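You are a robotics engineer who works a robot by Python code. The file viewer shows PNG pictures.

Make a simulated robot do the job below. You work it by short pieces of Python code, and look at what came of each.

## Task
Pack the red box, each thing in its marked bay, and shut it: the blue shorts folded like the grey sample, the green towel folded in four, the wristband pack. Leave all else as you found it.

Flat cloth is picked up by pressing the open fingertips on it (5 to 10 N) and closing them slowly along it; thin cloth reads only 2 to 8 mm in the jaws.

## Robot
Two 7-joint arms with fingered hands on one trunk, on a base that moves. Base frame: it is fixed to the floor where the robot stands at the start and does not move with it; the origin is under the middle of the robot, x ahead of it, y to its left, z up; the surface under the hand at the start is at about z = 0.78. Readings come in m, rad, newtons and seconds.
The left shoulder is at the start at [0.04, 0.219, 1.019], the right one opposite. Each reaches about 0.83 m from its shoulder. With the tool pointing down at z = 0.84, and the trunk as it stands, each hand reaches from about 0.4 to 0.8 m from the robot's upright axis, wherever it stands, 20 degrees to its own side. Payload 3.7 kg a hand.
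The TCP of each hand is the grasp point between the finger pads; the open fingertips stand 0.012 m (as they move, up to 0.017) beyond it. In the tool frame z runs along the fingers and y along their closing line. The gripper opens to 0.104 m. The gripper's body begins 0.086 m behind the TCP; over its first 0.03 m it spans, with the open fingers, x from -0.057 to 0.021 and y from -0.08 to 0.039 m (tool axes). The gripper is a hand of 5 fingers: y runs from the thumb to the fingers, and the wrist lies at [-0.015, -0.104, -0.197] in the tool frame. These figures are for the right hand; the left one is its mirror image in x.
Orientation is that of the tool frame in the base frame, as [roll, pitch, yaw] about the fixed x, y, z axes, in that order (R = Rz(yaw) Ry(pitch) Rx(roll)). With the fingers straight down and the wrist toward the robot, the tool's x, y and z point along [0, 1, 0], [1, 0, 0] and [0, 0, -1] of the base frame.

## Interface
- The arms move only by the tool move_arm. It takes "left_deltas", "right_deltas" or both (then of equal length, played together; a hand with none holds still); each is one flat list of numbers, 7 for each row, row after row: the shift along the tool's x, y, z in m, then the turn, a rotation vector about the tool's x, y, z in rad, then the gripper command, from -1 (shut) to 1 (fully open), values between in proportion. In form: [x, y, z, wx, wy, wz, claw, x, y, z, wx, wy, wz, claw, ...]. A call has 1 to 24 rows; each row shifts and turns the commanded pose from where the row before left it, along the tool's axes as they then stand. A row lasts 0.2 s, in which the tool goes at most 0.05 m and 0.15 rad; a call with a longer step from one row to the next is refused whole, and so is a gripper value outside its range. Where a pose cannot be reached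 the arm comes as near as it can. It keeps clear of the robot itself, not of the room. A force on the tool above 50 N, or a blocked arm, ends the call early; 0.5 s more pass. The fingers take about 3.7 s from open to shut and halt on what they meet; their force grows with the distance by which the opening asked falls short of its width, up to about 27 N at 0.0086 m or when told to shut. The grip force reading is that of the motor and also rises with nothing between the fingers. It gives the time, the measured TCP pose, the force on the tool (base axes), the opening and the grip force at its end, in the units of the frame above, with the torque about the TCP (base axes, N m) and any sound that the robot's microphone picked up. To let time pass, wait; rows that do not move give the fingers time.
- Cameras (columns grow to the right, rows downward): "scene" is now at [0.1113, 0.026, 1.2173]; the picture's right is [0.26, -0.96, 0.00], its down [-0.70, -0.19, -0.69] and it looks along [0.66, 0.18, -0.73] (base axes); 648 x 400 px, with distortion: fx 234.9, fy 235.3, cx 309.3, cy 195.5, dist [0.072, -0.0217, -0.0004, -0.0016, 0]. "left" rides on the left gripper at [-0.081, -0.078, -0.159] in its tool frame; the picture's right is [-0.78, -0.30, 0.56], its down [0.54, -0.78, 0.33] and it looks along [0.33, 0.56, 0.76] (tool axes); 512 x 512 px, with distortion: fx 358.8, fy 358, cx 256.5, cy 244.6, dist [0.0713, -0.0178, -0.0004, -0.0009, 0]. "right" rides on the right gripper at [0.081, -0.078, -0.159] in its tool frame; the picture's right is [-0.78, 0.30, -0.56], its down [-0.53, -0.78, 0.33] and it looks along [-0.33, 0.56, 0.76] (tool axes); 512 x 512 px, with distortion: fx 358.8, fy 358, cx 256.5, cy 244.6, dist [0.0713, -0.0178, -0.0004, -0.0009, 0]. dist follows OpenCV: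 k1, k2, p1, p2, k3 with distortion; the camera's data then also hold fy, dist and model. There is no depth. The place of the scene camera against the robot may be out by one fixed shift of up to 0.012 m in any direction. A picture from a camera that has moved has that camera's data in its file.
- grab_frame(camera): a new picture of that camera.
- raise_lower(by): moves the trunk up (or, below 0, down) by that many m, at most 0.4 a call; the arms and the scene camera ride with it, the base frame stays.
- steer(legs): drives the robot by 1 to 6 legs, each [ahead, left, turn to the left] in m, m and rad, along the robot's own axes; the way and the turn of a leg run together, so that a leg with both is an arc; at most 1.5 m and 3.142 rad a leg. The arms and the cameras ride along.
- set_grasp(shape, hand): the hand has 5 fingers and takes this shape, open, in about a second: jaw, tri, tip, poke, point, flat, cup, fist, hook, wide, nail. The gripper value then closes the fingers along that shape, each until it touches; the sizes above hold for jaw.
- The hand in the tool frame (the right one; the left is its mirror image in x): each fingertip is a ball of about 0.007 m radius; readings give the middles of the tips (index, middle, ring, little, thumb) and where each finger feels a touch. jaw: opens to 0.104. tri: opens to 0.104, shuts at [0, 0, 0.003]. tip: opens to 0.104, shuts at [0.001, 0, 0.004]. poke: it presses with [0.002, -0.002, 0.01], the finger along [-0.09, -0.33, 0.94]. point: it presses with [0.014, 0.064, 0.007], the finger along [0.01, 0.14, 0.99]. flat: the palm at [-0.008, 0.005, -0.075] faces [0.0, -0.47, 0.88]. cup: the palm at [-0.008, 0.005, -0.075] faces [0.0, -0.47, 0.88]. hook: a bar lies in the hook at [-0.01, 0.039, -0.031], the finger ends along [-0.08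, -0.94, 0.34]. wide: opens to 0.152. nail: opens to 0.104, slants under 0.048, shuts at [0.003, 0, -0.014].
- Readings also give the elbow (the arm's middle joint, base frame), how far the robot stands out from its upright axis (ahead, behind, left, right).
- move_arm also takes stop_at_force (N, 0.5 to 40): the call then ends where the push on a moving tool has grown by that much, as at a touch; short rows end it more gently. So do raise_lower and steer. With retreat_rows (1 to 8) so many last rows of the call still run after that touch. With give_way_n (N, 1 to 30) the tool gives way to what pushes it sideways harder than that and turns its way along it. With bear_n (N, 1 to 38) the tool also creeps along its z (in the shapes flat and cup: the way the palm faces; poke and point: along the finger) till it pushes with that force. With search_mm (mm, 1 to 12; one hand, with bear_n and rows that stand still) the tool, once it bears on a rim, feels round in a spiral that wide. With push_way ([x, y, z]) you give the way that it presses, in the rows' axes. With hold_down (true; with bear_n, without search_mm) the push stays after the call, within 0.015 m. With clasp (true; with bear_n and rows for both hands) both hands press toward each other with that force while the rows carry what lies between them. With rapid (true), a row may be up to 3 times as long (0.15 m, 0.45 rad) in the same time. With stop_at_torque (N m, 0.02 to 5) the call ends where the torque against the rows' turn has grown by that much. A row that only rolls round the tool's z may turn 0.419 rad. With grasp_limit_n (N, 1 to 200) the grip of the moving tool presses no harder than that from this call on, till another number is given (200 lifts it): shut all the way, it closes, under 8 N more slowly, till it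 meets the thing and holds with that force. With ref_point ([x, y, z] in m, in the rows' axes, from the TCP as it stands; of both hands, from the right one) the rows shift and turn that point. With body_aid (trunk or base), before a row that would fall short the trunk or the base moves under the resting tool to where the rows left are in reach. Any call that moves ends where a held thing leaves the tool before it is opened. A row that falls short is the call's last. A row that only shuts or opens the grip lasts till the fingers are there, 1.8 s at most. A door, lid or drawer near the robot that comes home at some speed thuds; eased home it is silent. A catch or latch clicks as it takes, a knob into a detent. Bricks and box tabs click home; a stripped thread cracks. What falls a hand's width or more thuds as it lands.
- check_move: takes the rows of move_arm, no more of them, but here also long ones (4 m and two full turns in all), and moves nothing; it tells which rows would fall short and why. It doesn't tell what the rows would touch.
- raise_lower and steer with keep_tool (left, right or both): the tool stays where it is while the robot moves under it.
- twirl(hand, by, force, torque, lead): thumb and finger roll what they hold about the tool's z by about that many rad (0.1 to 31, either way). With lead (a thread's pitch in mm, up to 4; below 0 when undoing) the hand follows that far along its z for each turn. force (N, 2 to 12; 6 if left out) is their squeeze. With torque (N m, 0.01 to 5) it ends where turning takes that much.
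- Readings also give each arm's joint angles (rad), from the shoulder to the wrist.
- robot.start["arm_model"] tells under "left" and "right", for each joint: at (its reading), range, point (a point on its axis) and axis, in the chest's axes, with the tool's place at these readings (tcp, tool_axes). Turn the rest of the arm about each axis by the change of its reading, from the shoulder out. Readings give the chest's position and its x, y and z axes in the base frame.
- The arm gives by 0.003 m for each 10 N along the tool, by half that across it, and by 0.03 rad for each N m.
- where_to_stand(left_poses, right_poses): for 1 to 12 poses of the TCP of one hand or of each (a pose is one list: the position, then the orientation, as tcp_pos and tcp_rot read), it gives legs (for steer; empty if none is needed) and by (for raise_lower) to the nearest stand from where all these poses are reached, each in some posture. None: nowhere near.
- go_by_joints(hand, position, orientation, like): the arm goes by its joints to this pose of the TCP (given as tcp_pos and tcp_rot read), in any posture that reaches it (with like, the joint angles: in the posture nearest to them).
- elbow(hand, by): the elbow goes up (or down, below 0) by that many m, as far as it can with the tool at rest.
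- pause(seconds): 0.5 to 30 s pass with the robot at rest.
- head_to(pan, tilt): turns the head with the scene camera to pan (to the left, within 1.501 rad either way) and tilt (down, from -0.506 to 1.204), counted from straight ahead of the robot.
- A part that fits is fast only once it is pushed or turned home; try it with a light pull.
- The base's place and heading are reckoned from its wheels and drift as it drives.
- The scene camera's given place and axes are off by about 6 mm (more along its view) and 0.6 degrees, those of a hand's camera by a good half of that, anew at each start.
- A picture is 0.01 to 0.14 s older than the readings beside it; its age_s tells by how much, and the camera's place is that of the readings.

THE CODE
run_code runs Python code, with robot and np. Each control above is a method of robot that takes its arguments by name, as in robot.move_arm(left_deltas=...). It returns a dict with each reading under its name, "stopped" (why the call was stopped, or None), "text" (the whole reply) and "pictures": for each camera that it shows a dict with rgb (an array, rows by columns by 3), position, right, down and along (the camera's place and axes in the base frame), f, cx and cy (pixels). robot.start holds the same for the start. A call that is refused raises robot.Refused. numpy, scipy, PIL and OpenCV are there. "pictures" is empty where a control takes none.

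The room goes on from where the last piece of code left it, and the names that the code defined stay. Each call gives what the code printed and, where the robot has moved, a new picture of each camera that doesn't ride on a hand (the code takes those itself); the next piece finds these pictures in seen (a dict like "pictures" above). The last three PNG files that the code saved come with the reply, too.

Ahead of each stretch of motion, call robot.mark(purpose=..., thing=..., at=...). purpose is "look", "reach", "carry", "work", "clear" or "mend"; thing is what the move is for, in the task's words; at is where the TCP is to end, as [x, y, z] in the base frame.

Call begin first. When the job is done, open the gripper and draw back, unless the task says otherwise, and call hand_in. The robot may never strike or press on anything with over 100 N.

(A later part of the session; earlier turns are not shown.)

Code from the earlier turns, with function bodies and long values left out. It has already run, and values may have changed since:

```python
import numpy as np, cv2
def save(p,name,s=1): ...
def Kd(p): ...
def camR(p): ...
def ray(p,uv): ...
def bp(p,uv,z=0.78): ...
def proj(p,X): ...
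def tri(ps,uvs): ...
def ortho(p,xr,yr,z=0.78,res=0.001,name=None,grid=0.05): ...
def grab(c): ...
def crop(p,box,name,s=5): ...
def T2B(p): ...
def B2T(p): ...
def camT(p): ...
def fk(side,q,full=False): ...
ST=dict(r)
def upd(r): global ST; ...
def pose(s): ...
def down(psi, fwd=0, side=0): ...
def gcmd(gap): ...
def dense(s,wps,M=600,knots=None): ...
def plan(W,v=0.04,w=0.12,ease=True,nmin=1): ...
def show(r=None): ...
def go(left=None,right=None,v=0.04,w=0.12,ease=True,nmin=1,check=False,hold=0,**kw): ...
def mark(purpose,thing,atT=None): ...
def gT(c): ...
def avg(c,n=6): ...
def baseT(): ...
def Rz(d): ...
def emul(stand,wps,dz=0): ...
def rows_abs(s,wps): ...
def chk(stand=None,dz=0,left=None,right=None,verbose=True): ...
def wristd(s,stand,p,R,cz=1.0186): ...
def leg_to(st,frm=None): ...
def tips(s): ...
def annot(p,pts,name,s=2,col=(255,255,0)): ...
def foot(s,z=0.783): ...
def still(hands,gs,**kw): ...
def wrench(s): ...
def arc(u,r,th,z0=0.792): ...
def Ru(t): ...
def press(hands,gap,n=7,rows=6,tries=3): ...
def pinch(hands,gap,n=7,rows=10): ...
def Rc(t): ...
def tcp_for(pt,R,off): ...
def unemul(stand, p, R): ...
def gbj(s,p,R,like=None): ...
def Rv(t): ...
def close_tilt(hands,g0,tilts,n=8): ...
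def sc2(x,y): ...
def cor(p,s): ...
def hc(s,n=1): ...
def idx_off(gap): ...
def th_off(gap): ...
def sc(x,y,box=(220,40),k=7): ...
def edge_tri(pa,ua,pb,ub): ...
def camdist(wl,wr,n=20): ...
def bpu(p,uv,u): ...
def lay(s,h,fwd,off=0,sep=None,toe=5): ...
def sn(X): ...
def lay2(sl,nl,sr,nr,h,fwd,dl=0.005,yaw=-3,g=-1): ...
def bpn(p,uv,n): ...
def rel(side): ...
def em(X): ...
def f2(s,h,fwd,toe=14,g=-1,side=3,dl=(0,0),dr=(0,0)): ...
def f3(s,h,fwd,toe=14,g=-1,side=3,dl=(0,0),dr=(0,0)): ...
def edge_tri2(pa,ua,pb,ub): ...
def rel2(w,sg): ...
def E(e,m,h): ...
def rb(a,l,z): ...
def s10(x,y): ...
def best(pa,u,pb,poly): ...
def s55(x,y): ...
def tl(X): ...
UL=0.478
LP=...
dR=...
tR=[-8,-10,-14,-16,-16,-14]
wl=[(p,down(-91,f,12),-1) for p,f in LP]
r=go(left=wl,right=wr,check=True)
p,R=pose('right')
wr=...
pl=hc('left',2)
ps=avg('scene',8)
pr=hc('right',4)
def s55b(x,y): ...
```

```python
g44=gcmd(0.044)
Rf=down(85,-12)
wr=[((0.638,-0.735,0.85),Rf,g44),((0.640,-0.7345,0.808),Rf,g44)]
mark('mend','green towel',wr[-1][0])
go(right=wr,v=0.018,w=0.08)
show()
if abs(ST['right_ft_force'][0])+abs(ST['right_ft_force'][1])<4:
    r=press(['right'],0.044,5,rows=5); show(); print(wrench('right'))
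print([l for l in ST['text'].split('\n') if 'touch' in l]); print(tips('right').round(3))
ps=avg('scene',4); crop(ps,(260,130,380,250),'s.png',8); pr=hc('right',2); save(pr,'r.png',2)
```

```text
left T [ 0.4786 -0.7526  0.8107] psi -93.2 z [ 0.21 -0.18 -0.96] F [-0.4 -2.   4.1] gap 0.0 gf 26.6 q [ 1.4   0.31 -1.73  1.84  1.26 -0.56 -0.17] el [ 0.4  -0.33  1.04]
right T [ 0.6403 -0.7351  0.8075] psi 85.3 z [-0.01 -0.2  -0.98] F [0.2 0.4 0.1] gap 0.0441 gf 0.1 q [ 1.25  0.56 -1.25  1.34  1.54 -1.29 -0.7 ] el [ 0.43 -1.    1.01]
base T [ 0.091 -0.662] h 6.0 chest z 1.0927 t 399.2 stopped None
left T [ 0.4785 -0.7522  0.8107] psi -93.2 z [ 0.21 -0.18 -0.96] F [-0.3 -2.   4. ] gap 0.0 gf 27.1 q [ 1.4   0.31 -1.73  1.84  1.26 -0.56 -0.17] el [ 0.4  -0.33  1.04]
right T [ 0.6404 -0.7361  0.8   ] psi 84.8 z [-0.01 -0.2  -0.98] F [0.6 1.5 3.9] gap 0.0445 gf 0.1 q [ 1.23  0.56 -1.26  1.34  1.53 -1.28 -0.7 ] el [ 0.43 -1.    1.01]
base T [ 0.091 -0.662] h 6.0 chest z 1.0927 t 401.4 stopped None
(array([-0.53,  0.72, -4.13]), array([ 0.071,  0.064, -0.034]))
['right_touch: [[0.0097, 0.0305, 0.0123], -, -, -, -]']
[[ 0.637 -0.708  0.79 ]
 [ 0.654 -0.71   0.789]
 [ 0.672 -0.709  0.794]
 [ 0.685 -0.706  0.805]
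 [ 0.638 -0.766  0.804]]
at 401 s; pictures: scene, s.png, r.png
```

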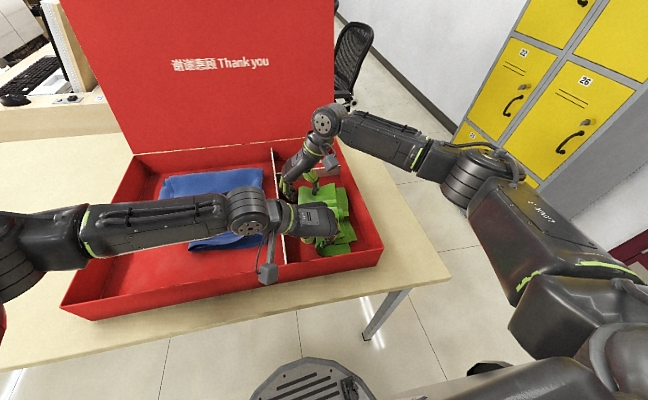

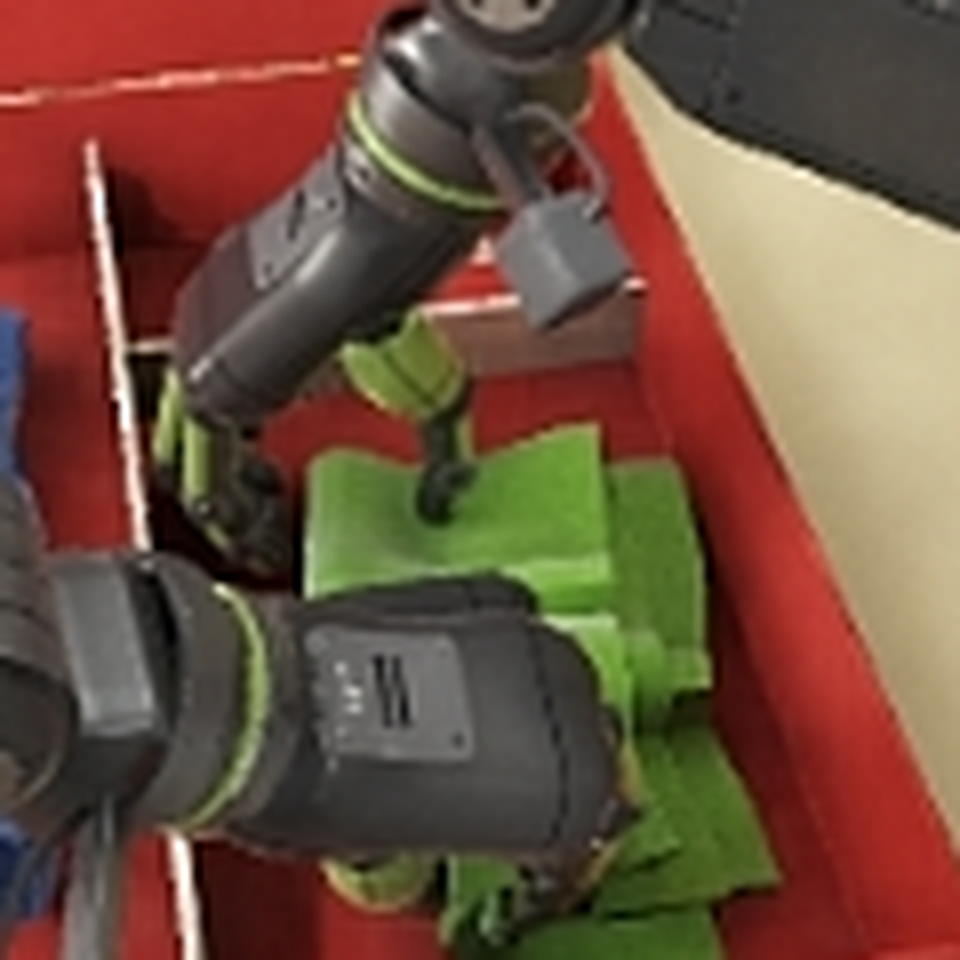

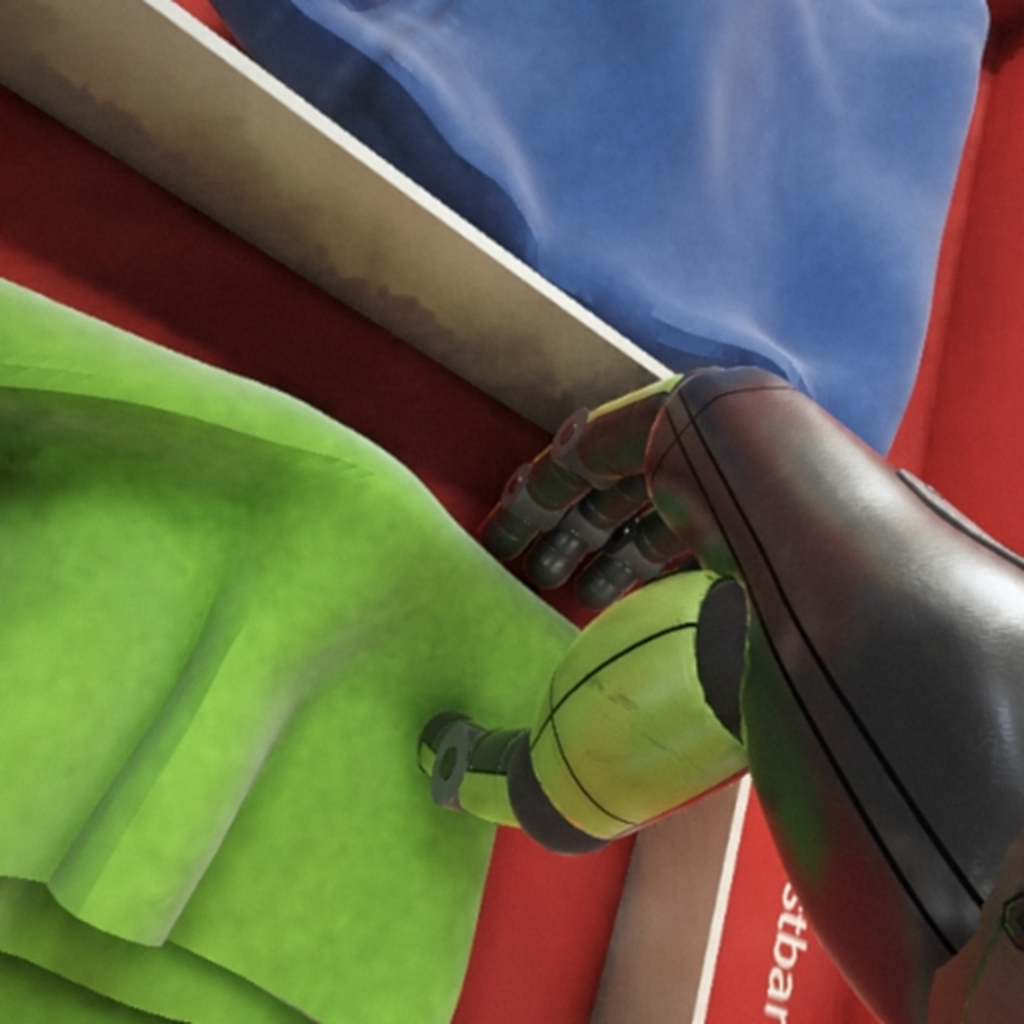

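```python
w=[]
for gap,tl_,v_,z_ in ((0.033,15,-0.7665,0.8035),(0.022,20,-0.767,0.803),(0.012,24,-0.766,0.802)):
    R_=down(85,-tl_); w.append((tcp_for((0.638,v_,z_),R_,th_off(gap)),R_,gcmd(gap)))
w.append((w[-1][0]+[0,-0.002,0],w[-1][1],-1))
mark('mend','green towel',w[-1][0])
r=go(right=w[:3],nmin=8,ease=False)
r=go(right=w[3:],nmin=3,ease=False,hold=2)
show(); print(tips('right').round(3))
pr=hc('right',2); save(pr,'r.png',2); ps=avg('scene',4); crop(ps,(260,130,380,250),'s.png',8)
print(np.linalg.norm(pose('left')[0]-pose('right')[0]))
```

```text
left T [ 0.4781 -0.752   0.8106] psi -93.2 z [ 0.21 -0.18 -0.96] F [ 0.2 -1.7  3.6] gap 0.0 gf 27.2 q [ 1.4   0.31 -1.73  1.84  1.26 -0.56 -0.17] el [ 0.4  -0.33  1.04]
right T [ 0.6381 -0.7549  0.7994] psi 85.1 z [-0.03 -0.41 -0.91] F [-2.   1.6  6.9] gap 0.0071 gf 27.0 q [ 1.3   0.5  -1.34  1.29  1.44 -1.42 -0.63] el [ 0.45 -0.98  1.02]
base T [ 0.091 -0.662] h 6.0 chest z 1.0927 t 405.0 stopped None
[[ 0.637 -0.745  0.791]
 [ 0.651 -0.748  0.791]
 [ 0.667 -0.751  0.796]
 [ 0.681 -0.748  0.808]
 [ 0.637 -0.763  0.802]]
0.1605037071222966
at 405 s; pictures: scene, r.png, s.png
```

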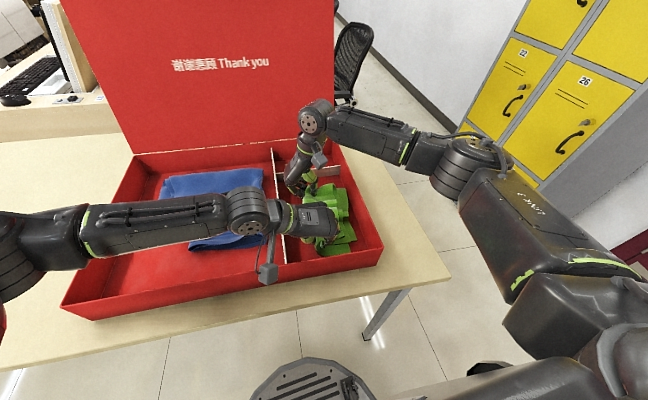

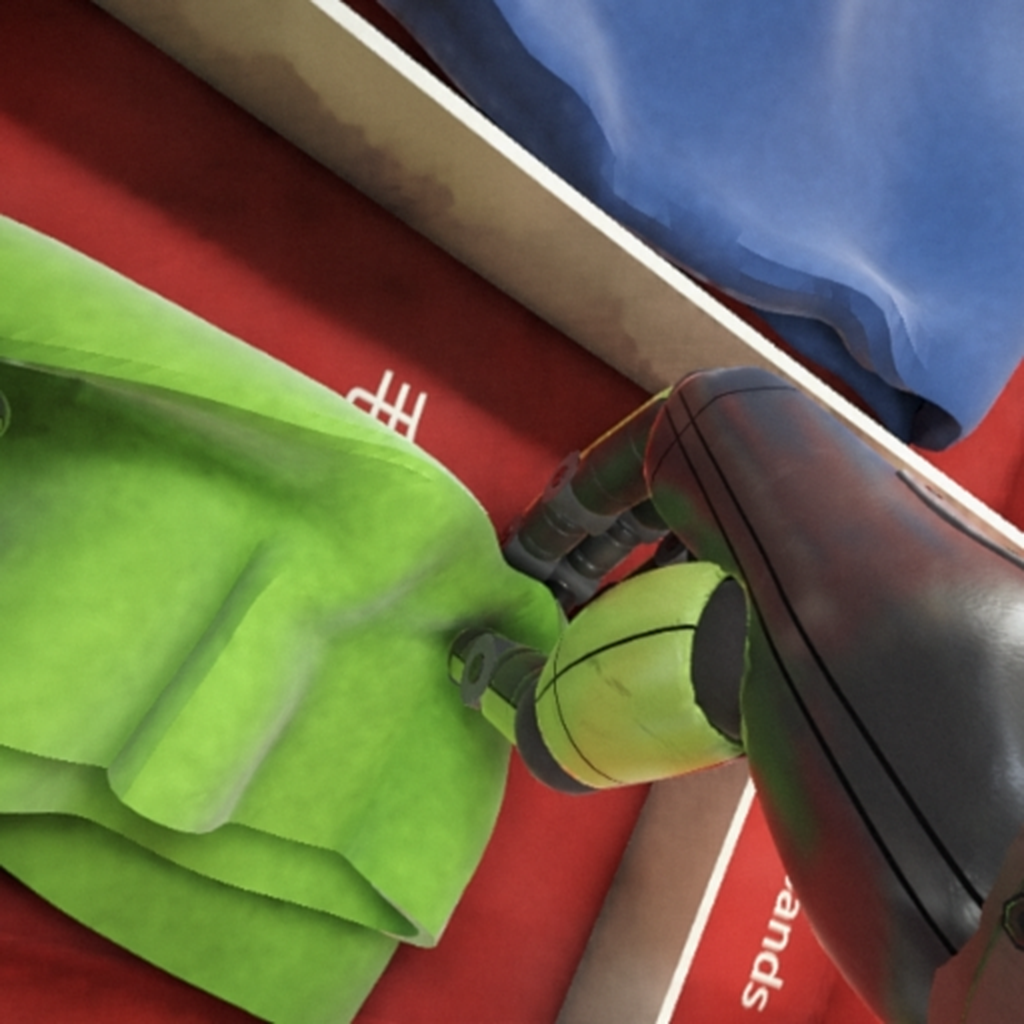

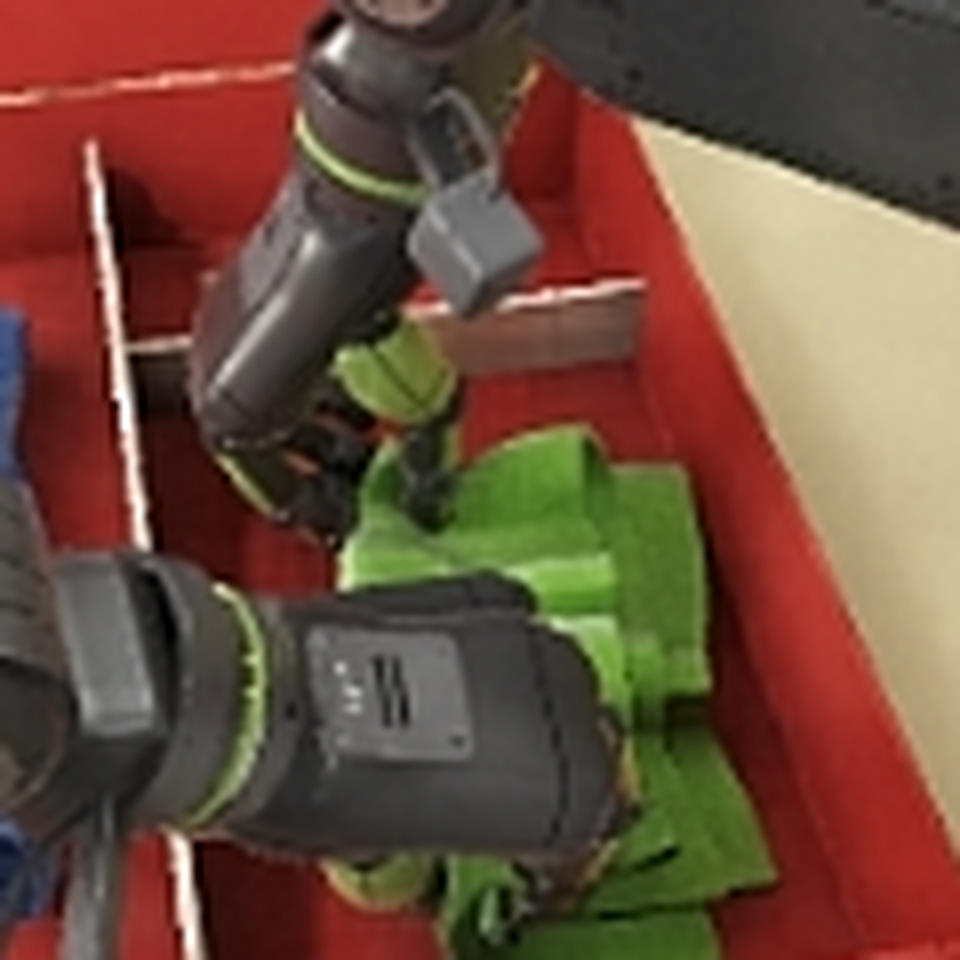

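```python
wl=[((0.476,-0.765,0.85),down(-91,10,10),-1),((0.474,-0.80,0.915),down(-90,8,6),-1),((0.474,-0.84,0.965),down(-90,6,4),-1)]
wr=[((0.640,-0.762,0.855),down(87,-20),-1),((0.642,-0.797,0.93),down(89,-13),-1),((0.643,-0.839,0.98),down(90,-8),-1)]
mark('mend','green towel',wr[-1][0])
go(left=wl,right=wr,v=0.025,w=0.08)
show()
ps=avg('scene',4); crop(ps,(260,90,420,250),'s.png',6); pr=hc('right',2); save(pr,'r.png',2); pl=hc('left',2); save(pl,'l.png',2)
```

```text
left T [ 0.4748 -0.8413  0.9623] psi -90.6 z [ 0.07 -0.1  -0.99] F [-0.3  0.1 -0.7] gap 0.0 gf 27.0 q [ 1.68 -0.   -1.5   1.56  1.7  -0.89 -0.14] el [ 0.43 -0.43  1.13]
right T [ 0.6444 -0.8415  0.9772] psi 89.9 z [-0.   -0.14 -0.99] F [-0.1  0.4 -0.3] gap 0.0059 gf 27.7 q [ 1.5   0.75 -1.11  1.28  1.81 -1.64 -0.88] el [ 0.42 -1.05  1.08]
base T [ 0.091 -0.662] h 6.0 chest z 1.0913 t 407.8 stopped None
at 409 s; pictures: scene, s.png, r.png, l.png
```

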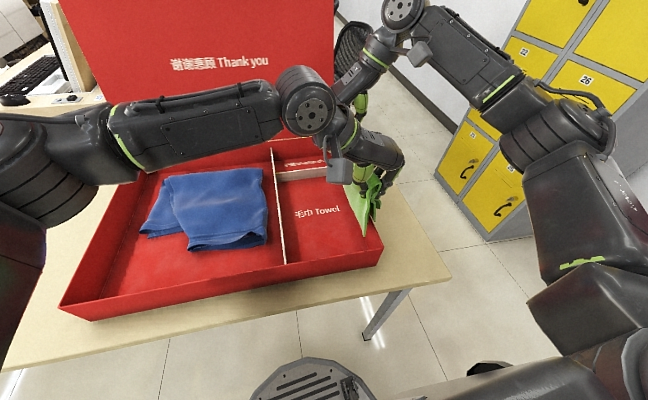

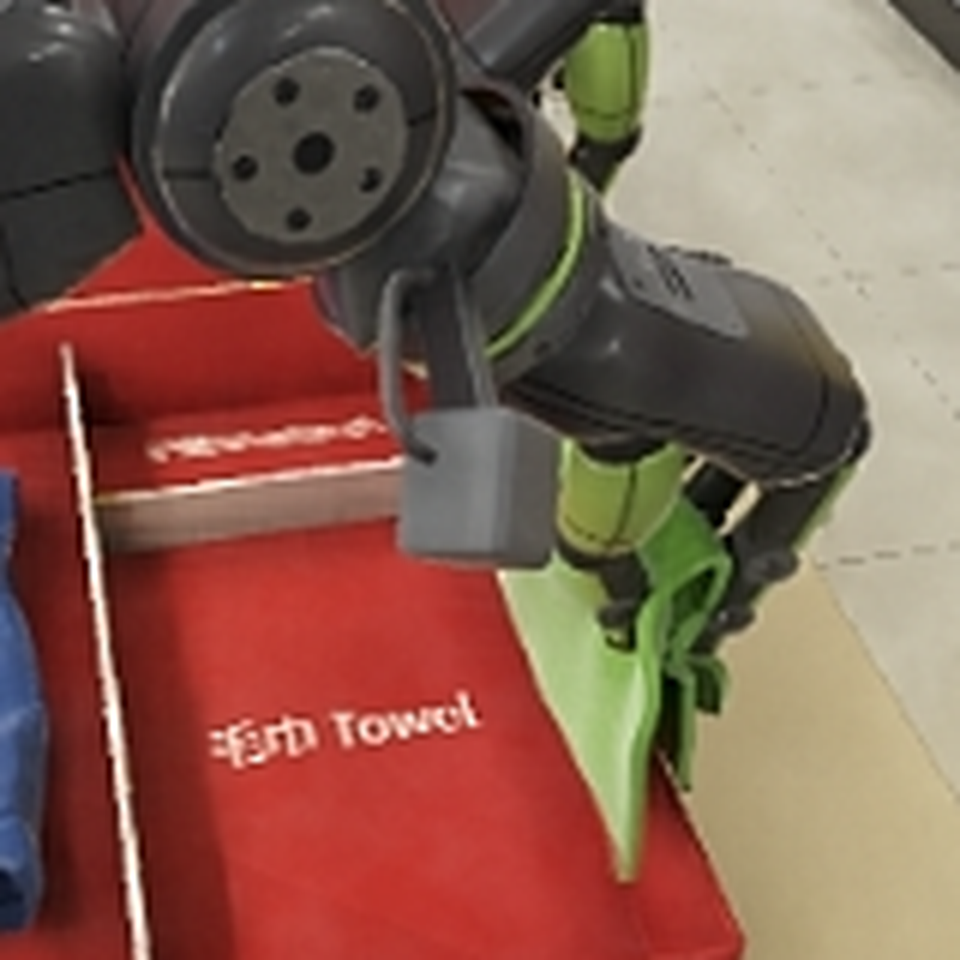

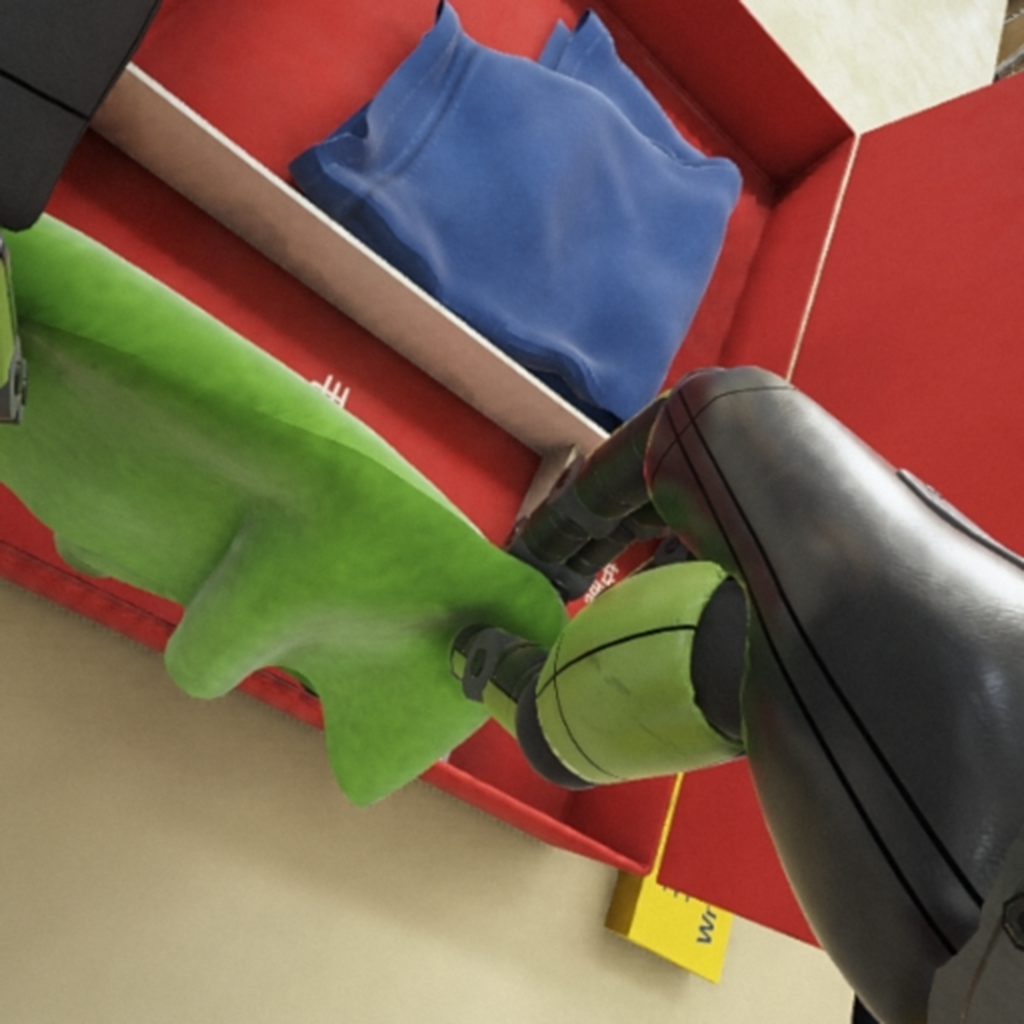

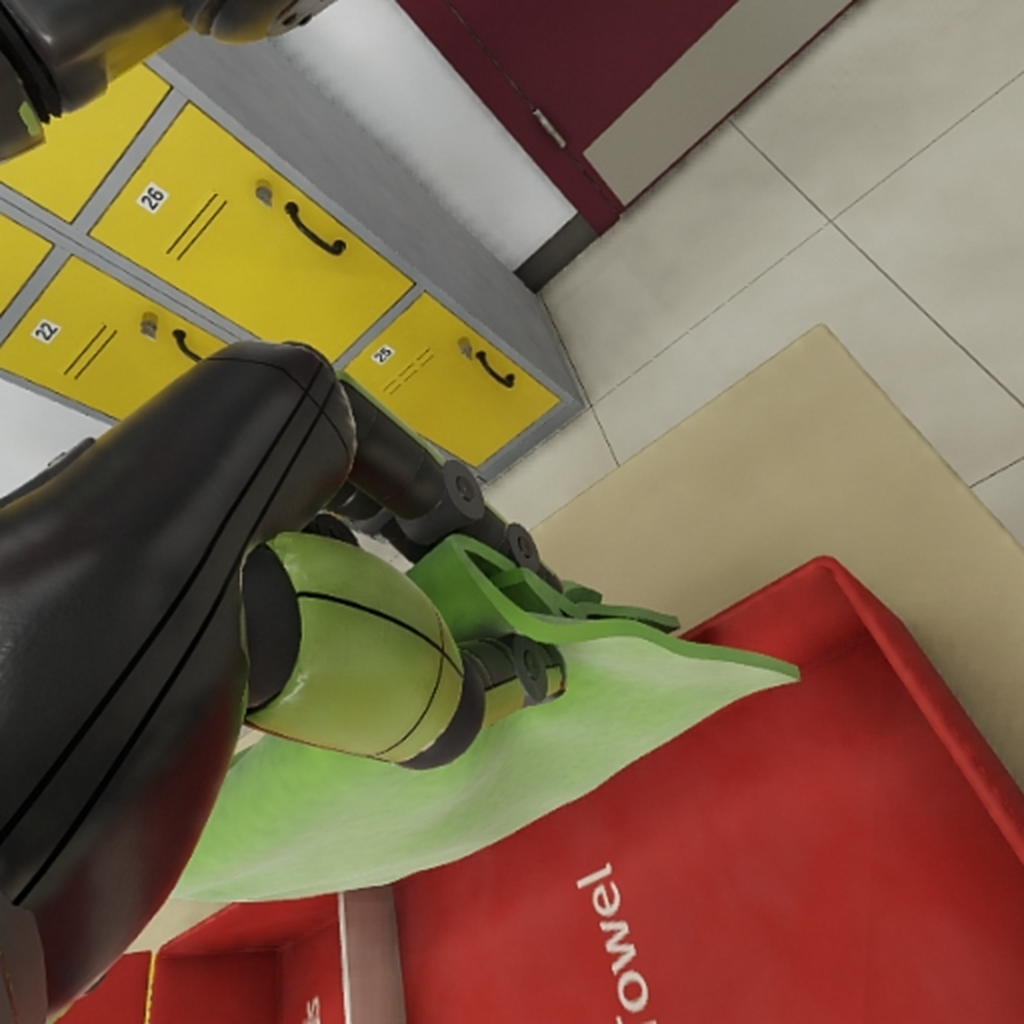

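```python
wl=[((0.469,-0.885,0.965),down(-90,6,0),-1)]
wr=[((0.651,-0.885,0.977),down(90,-8,0),-1)]
mark('mend','green towel',wr[-1][0])
go(left=wl,right=wr,v=0.015,w=0.08)
show()
ps=avg('scene',4); crop(ps,(280,90,440,250),'s.png',6); pr=hc('right',2); save(pr,'r.png',2); pl=hc('left',2); save(pl,'l.png',2)
```

```text
left T [ 0.4702 -0.8847  0.9642] psi -89.9 z [ 0.   -0.1  -0.99] F [ 2.1  0.2 -0.6] gap 0.0 gf 26.8 q [ 1.66 -0.14 -1.48  1.4   1.75 -0.92 -0.16] el [ 0.42 -0.47  1.12]
right T [ 0.6503 -0.8852  0.976 ] psi 89.9 z [ 0.   -0.14 -0.99] F [-2.2  0.4 -0.3] gap 0.0059 gf 27.1 q [ 1.49  0.8  -1.09  1.22  1.81 -1.69 -0.99] el [ 0.41 -1.06  1.08]
base T [ 0.091 -0.662] h 6.0 chest z 1.0913 t 409.5 stopped None
at 410 s; pictures: scene, s.png, r.png, l.png
```

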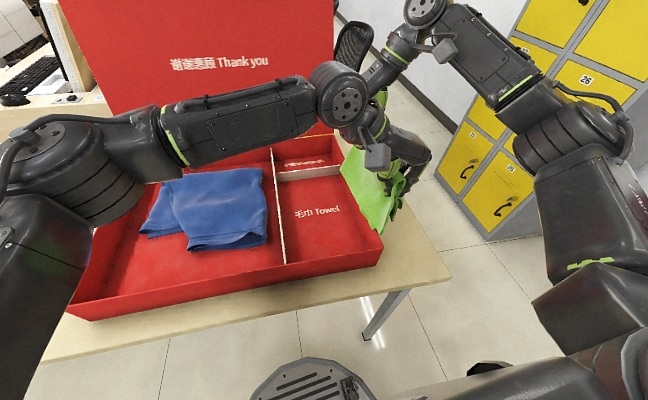

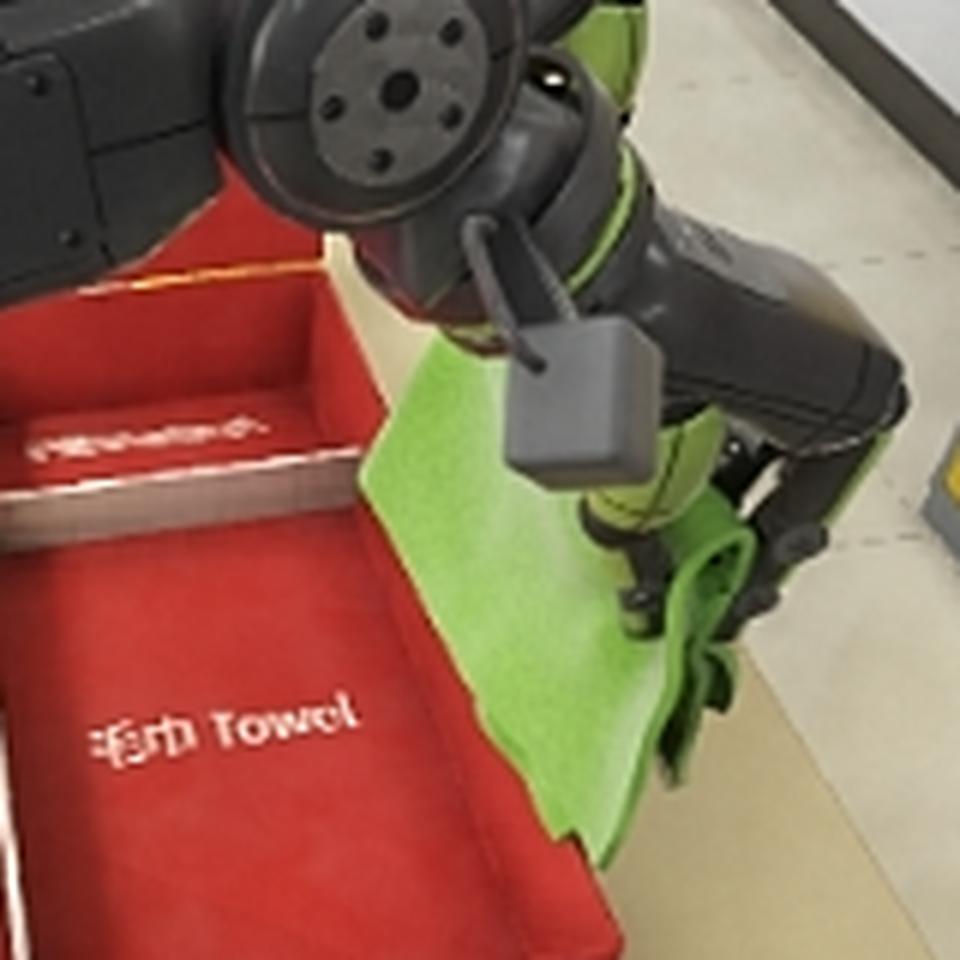

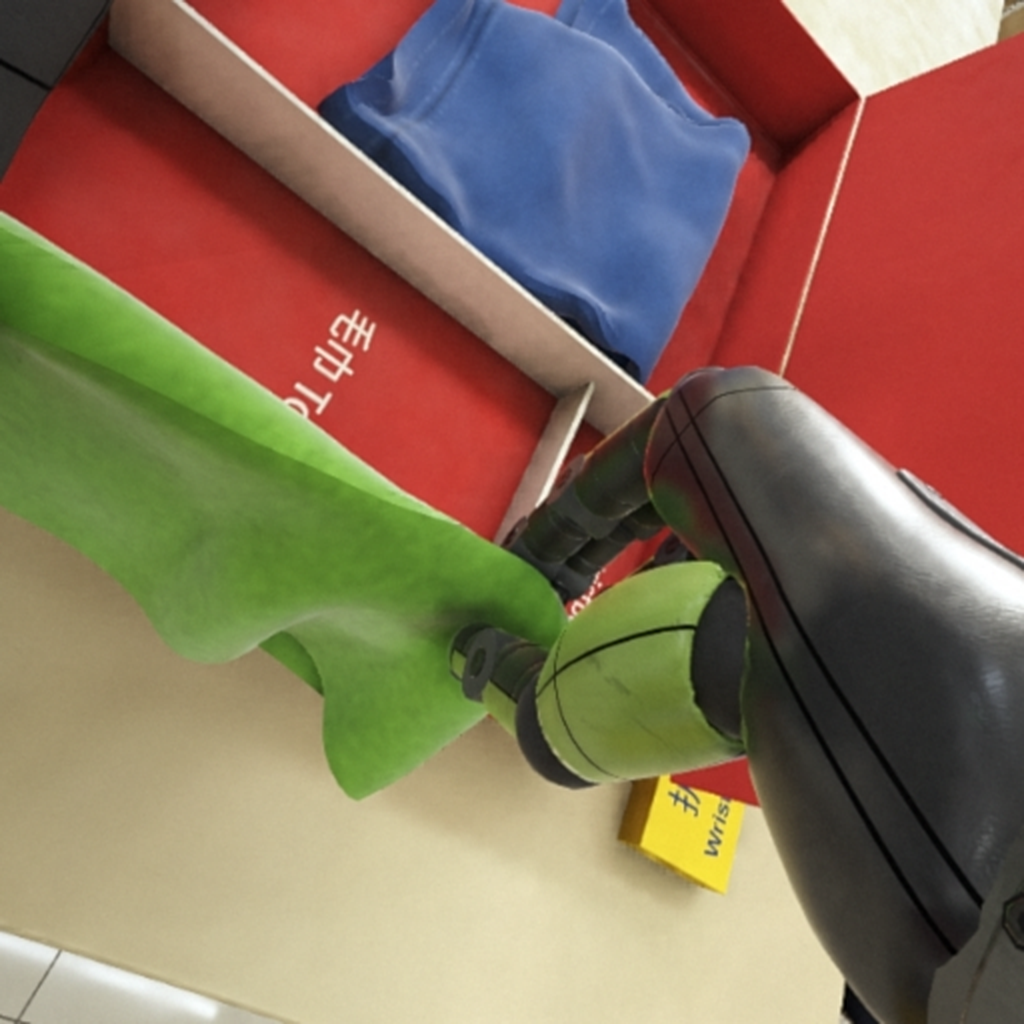

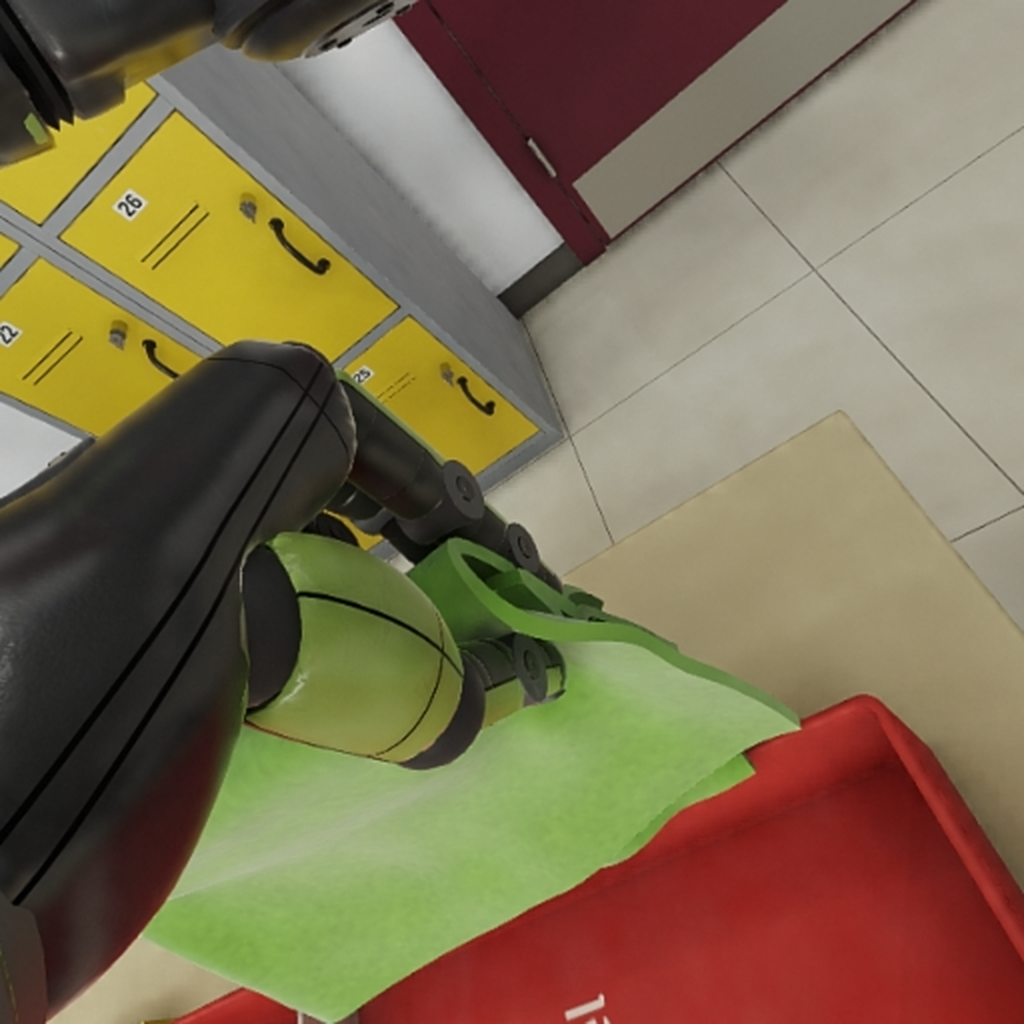

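```python
UL=0.468
LP=[((UL,-0.915,0.982),6),((UL,-0.925,0.95),8),((UL,-0.878,0.91),12),((UL,-0.82,0.87),13),((UL,-0.785,0.835),12),((UL,-0.742,0.812),10)]
dR=[(0.181,0,0.012),(0.181,0,0.012),(0.181,0.003,0.011),(0.181,0.008,0.007),(0.181,0.012,0.0),(0.180,0.016,-0.005)]
tR=[-8,-10,-14,-16,-16,-14]
wl=[(p,down(-90,f,0),-1) for p,f in LP]
wr=[(np.array(p)+d,down(90,t),-1) for (p,f),d,t in zip(LP,dR,tR)]
r=go(left=wl,right=wr,check=True)
if 'every row is in reach' in r['text']:
    mark('carry','green towel',wr[-1][0])
    go(left=wl,right=wr,v=0.02,w=0.08)
    show(); print([l for l in ST['text'].split('\n') if 'touch' in l])
    ps=avg('scene',4); crop(ps,(260,150,390,280),'s.png',7.5); pr=hc('right',2); save(pr,'r.png',2); pl=hc('left',2); save(pl,'l.png',2)
```

```text
11 rows; every row is in reach
left fingertips at the last pose, as now bent (base frame): [[0.613, -0.626, 0.809], [0.63, -0.625, 0.808], [0.645, -0.616, 0.812], [0.66, -0.614, 0.826], [0.617, -0.607, 0.806]]
right fingertips at the last pose, as now bent (base frame): [[0.788, -0.553, 0.8], [0.801, -0.553, 0.801], [0.818, -0.554, 0.806], [0.831, -0.547, 0.818], [0.792, -0.571, 0.808]]
left T [ 0.4669 -0.7419  0.8135] psi -90.1 z [-0.   -0.18 -0.98] F [ 2.  -1.3  2.2] gap 0.0 gf 27.3 q [ 1.4   0.33 -1.7   1.77  1.63 -0.62 -0.36] el [ 0.4  -0.32  1.04]
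right T [ 0.6478 -0.7259  0.8066] psi 90.1 z [-0.   -0.24 -0.97] F [-2.8 -0.2  1.3] gap 0.0055 gf 26.5 q [ 1.25  0.48 -1.24  1.24  1.52 -1.36 -0.79] el [ 0.44 -0.98  1.01]
base T [ 0.091 -0.662] h 6.0 chest z 1.0933 t 415.0 stopped None
[]
at 415 s; pictures: scene, s.png, r.png, l.png
```

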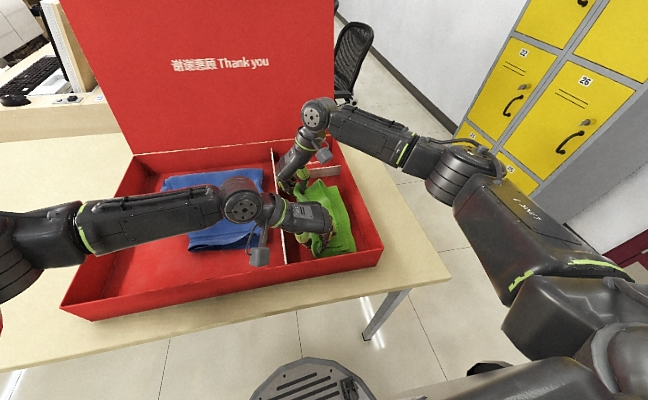

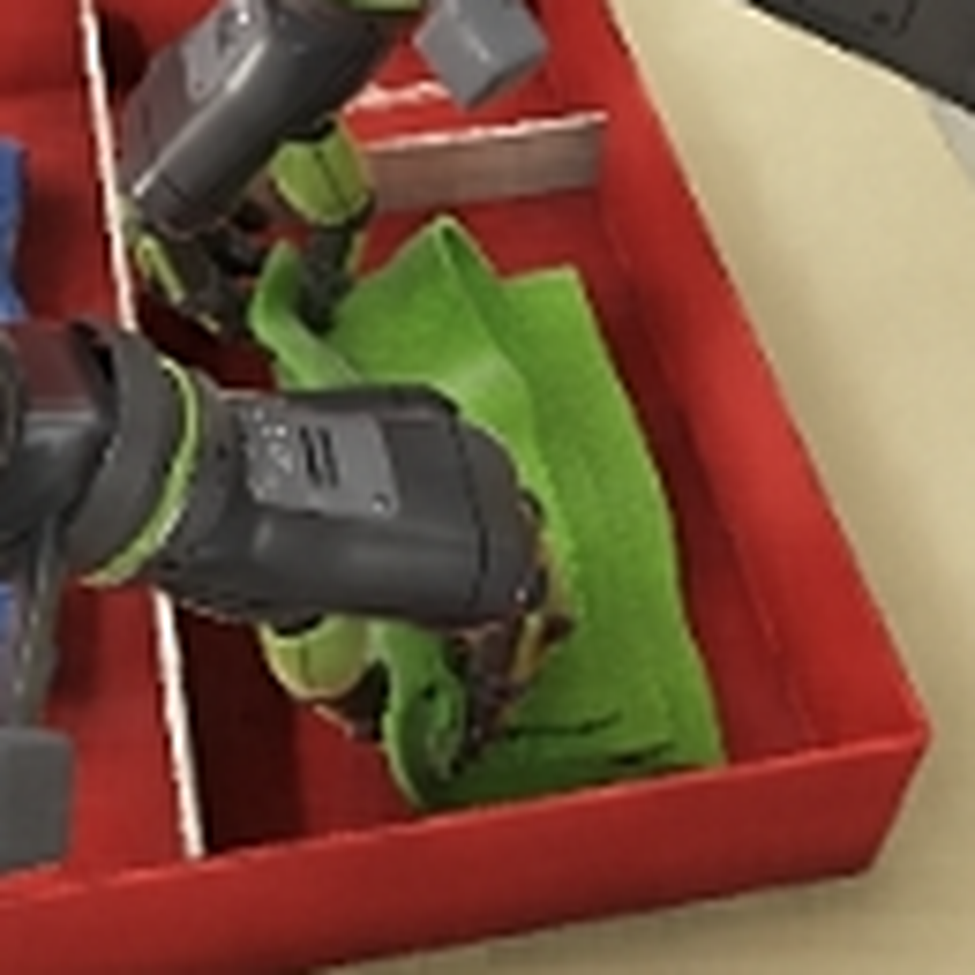

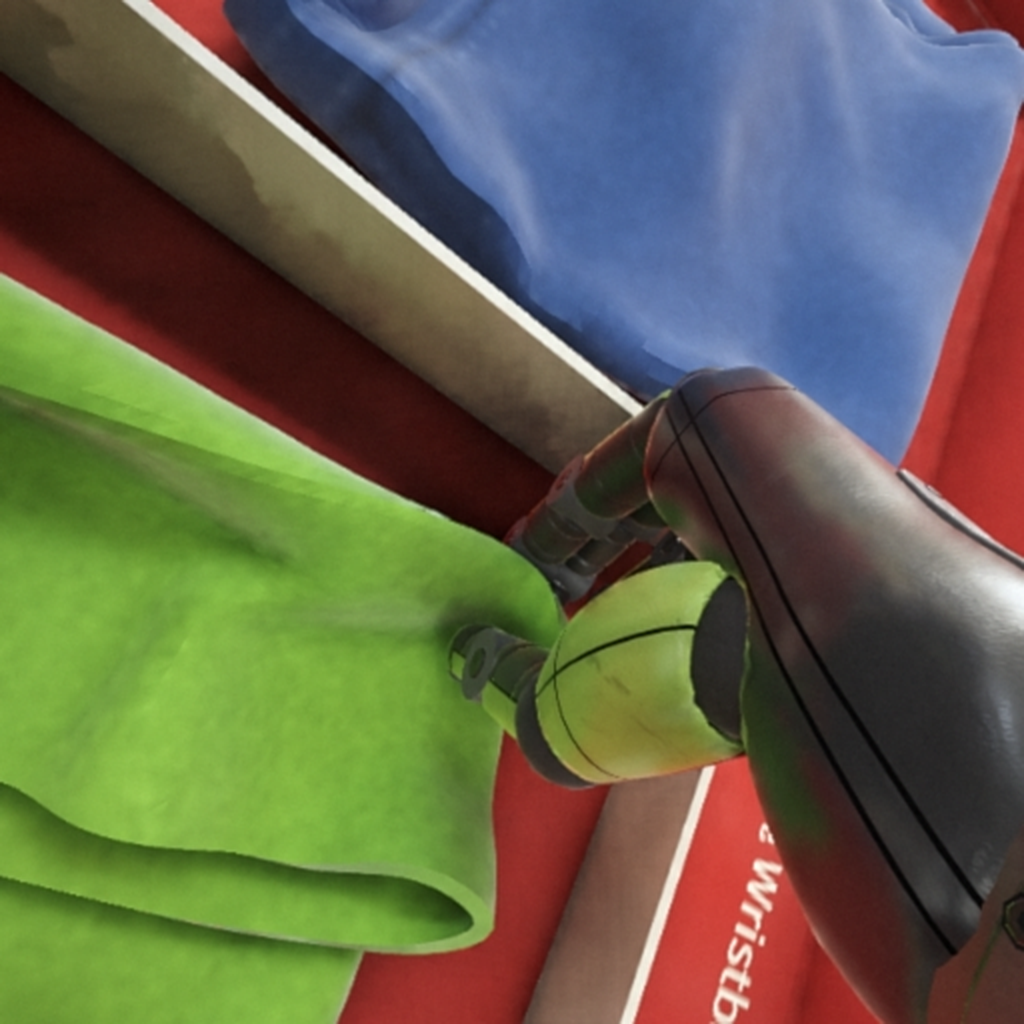

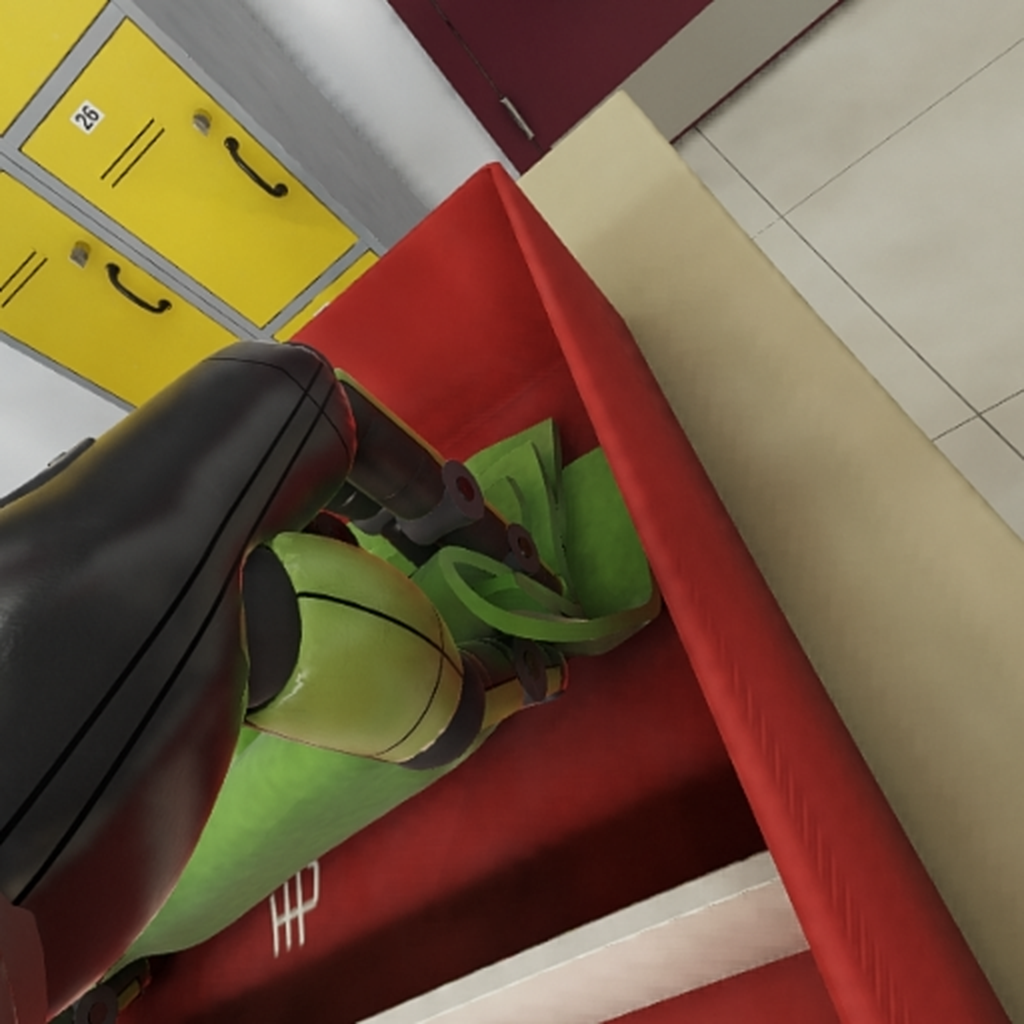

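```python
pL,_=pose('left'); pR,_=pose('right')
wl=[(pL+[0,0.008,0.003],down(-90,8),gcmd(0.022)),(pL+[0,0.022,0.018],down(-90,4),gcmd(0.032)),(pL+[0,0.035,0.055],down(-88,2),gcmd(0.036)),((0.46,-0.63,0.96),down(-70,2),gcmd(0.04)),((0.46,-0.50,1.0),down(-40,5),gcmd(0.045))]
wr=[(pR+[0,0.003,0.001],down(90,-10),gcmd(0.022)),(pR+[0,0.006,0.014],down(90,-4),gcmd(0.032)),(pR+[0,0.004,0.055],down(90,-2),gcmd(0.036)),((0.625,-0.75,0.905),down(88,-2),gcmd(0.04)),((0.59,-0.79,0.93),down(85,-2),gcmd(0.04))]
mark('clear','green towel',wr[-1][0])
go(left=wl[:2],right=wr[:2],nmin=7,ease=False)
go(left=wl[2:],right=wr[2:],v=0.03,w=0.12)
show()
ps=avg('scene',6); crop(ps,(260,150,390,280),'s.png',7.5); pr=hc('right',2); save(pr,'r.png',2); pl=hc('left',2); save(pl,'l.png',2)
```

```text
left T [ 0.4605 -0.5009  1.0008] psi -40.1 z [ 0.06 -0.05 -1.  ] F [-0.2  0.1 -0.4] gap 0.0435 gf 0.0 q [ 1.96  1.07 -1.62  2.31  1.56 -1.01  0.53] el [ 0.24 -0.15  1.16]
right T [ 0.5899 -0.7894  0.93  ] psi 85.3 z [ 0.   -0.04 -1.  ] F [ 0.4  0.4 -0.2] gap 0.0399 gf 0.1 q [ 1.3   0.86 -1.05  1.66  1.77 -1.4  -0.63] el [ 0.39 -1.08  1.04]
base T [ 0.091 -0.662] h 6.0 chest z 1.0932 t 421.0 stopped None
at 421 s; pictures: scene, s.png, r.png, l.png
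```

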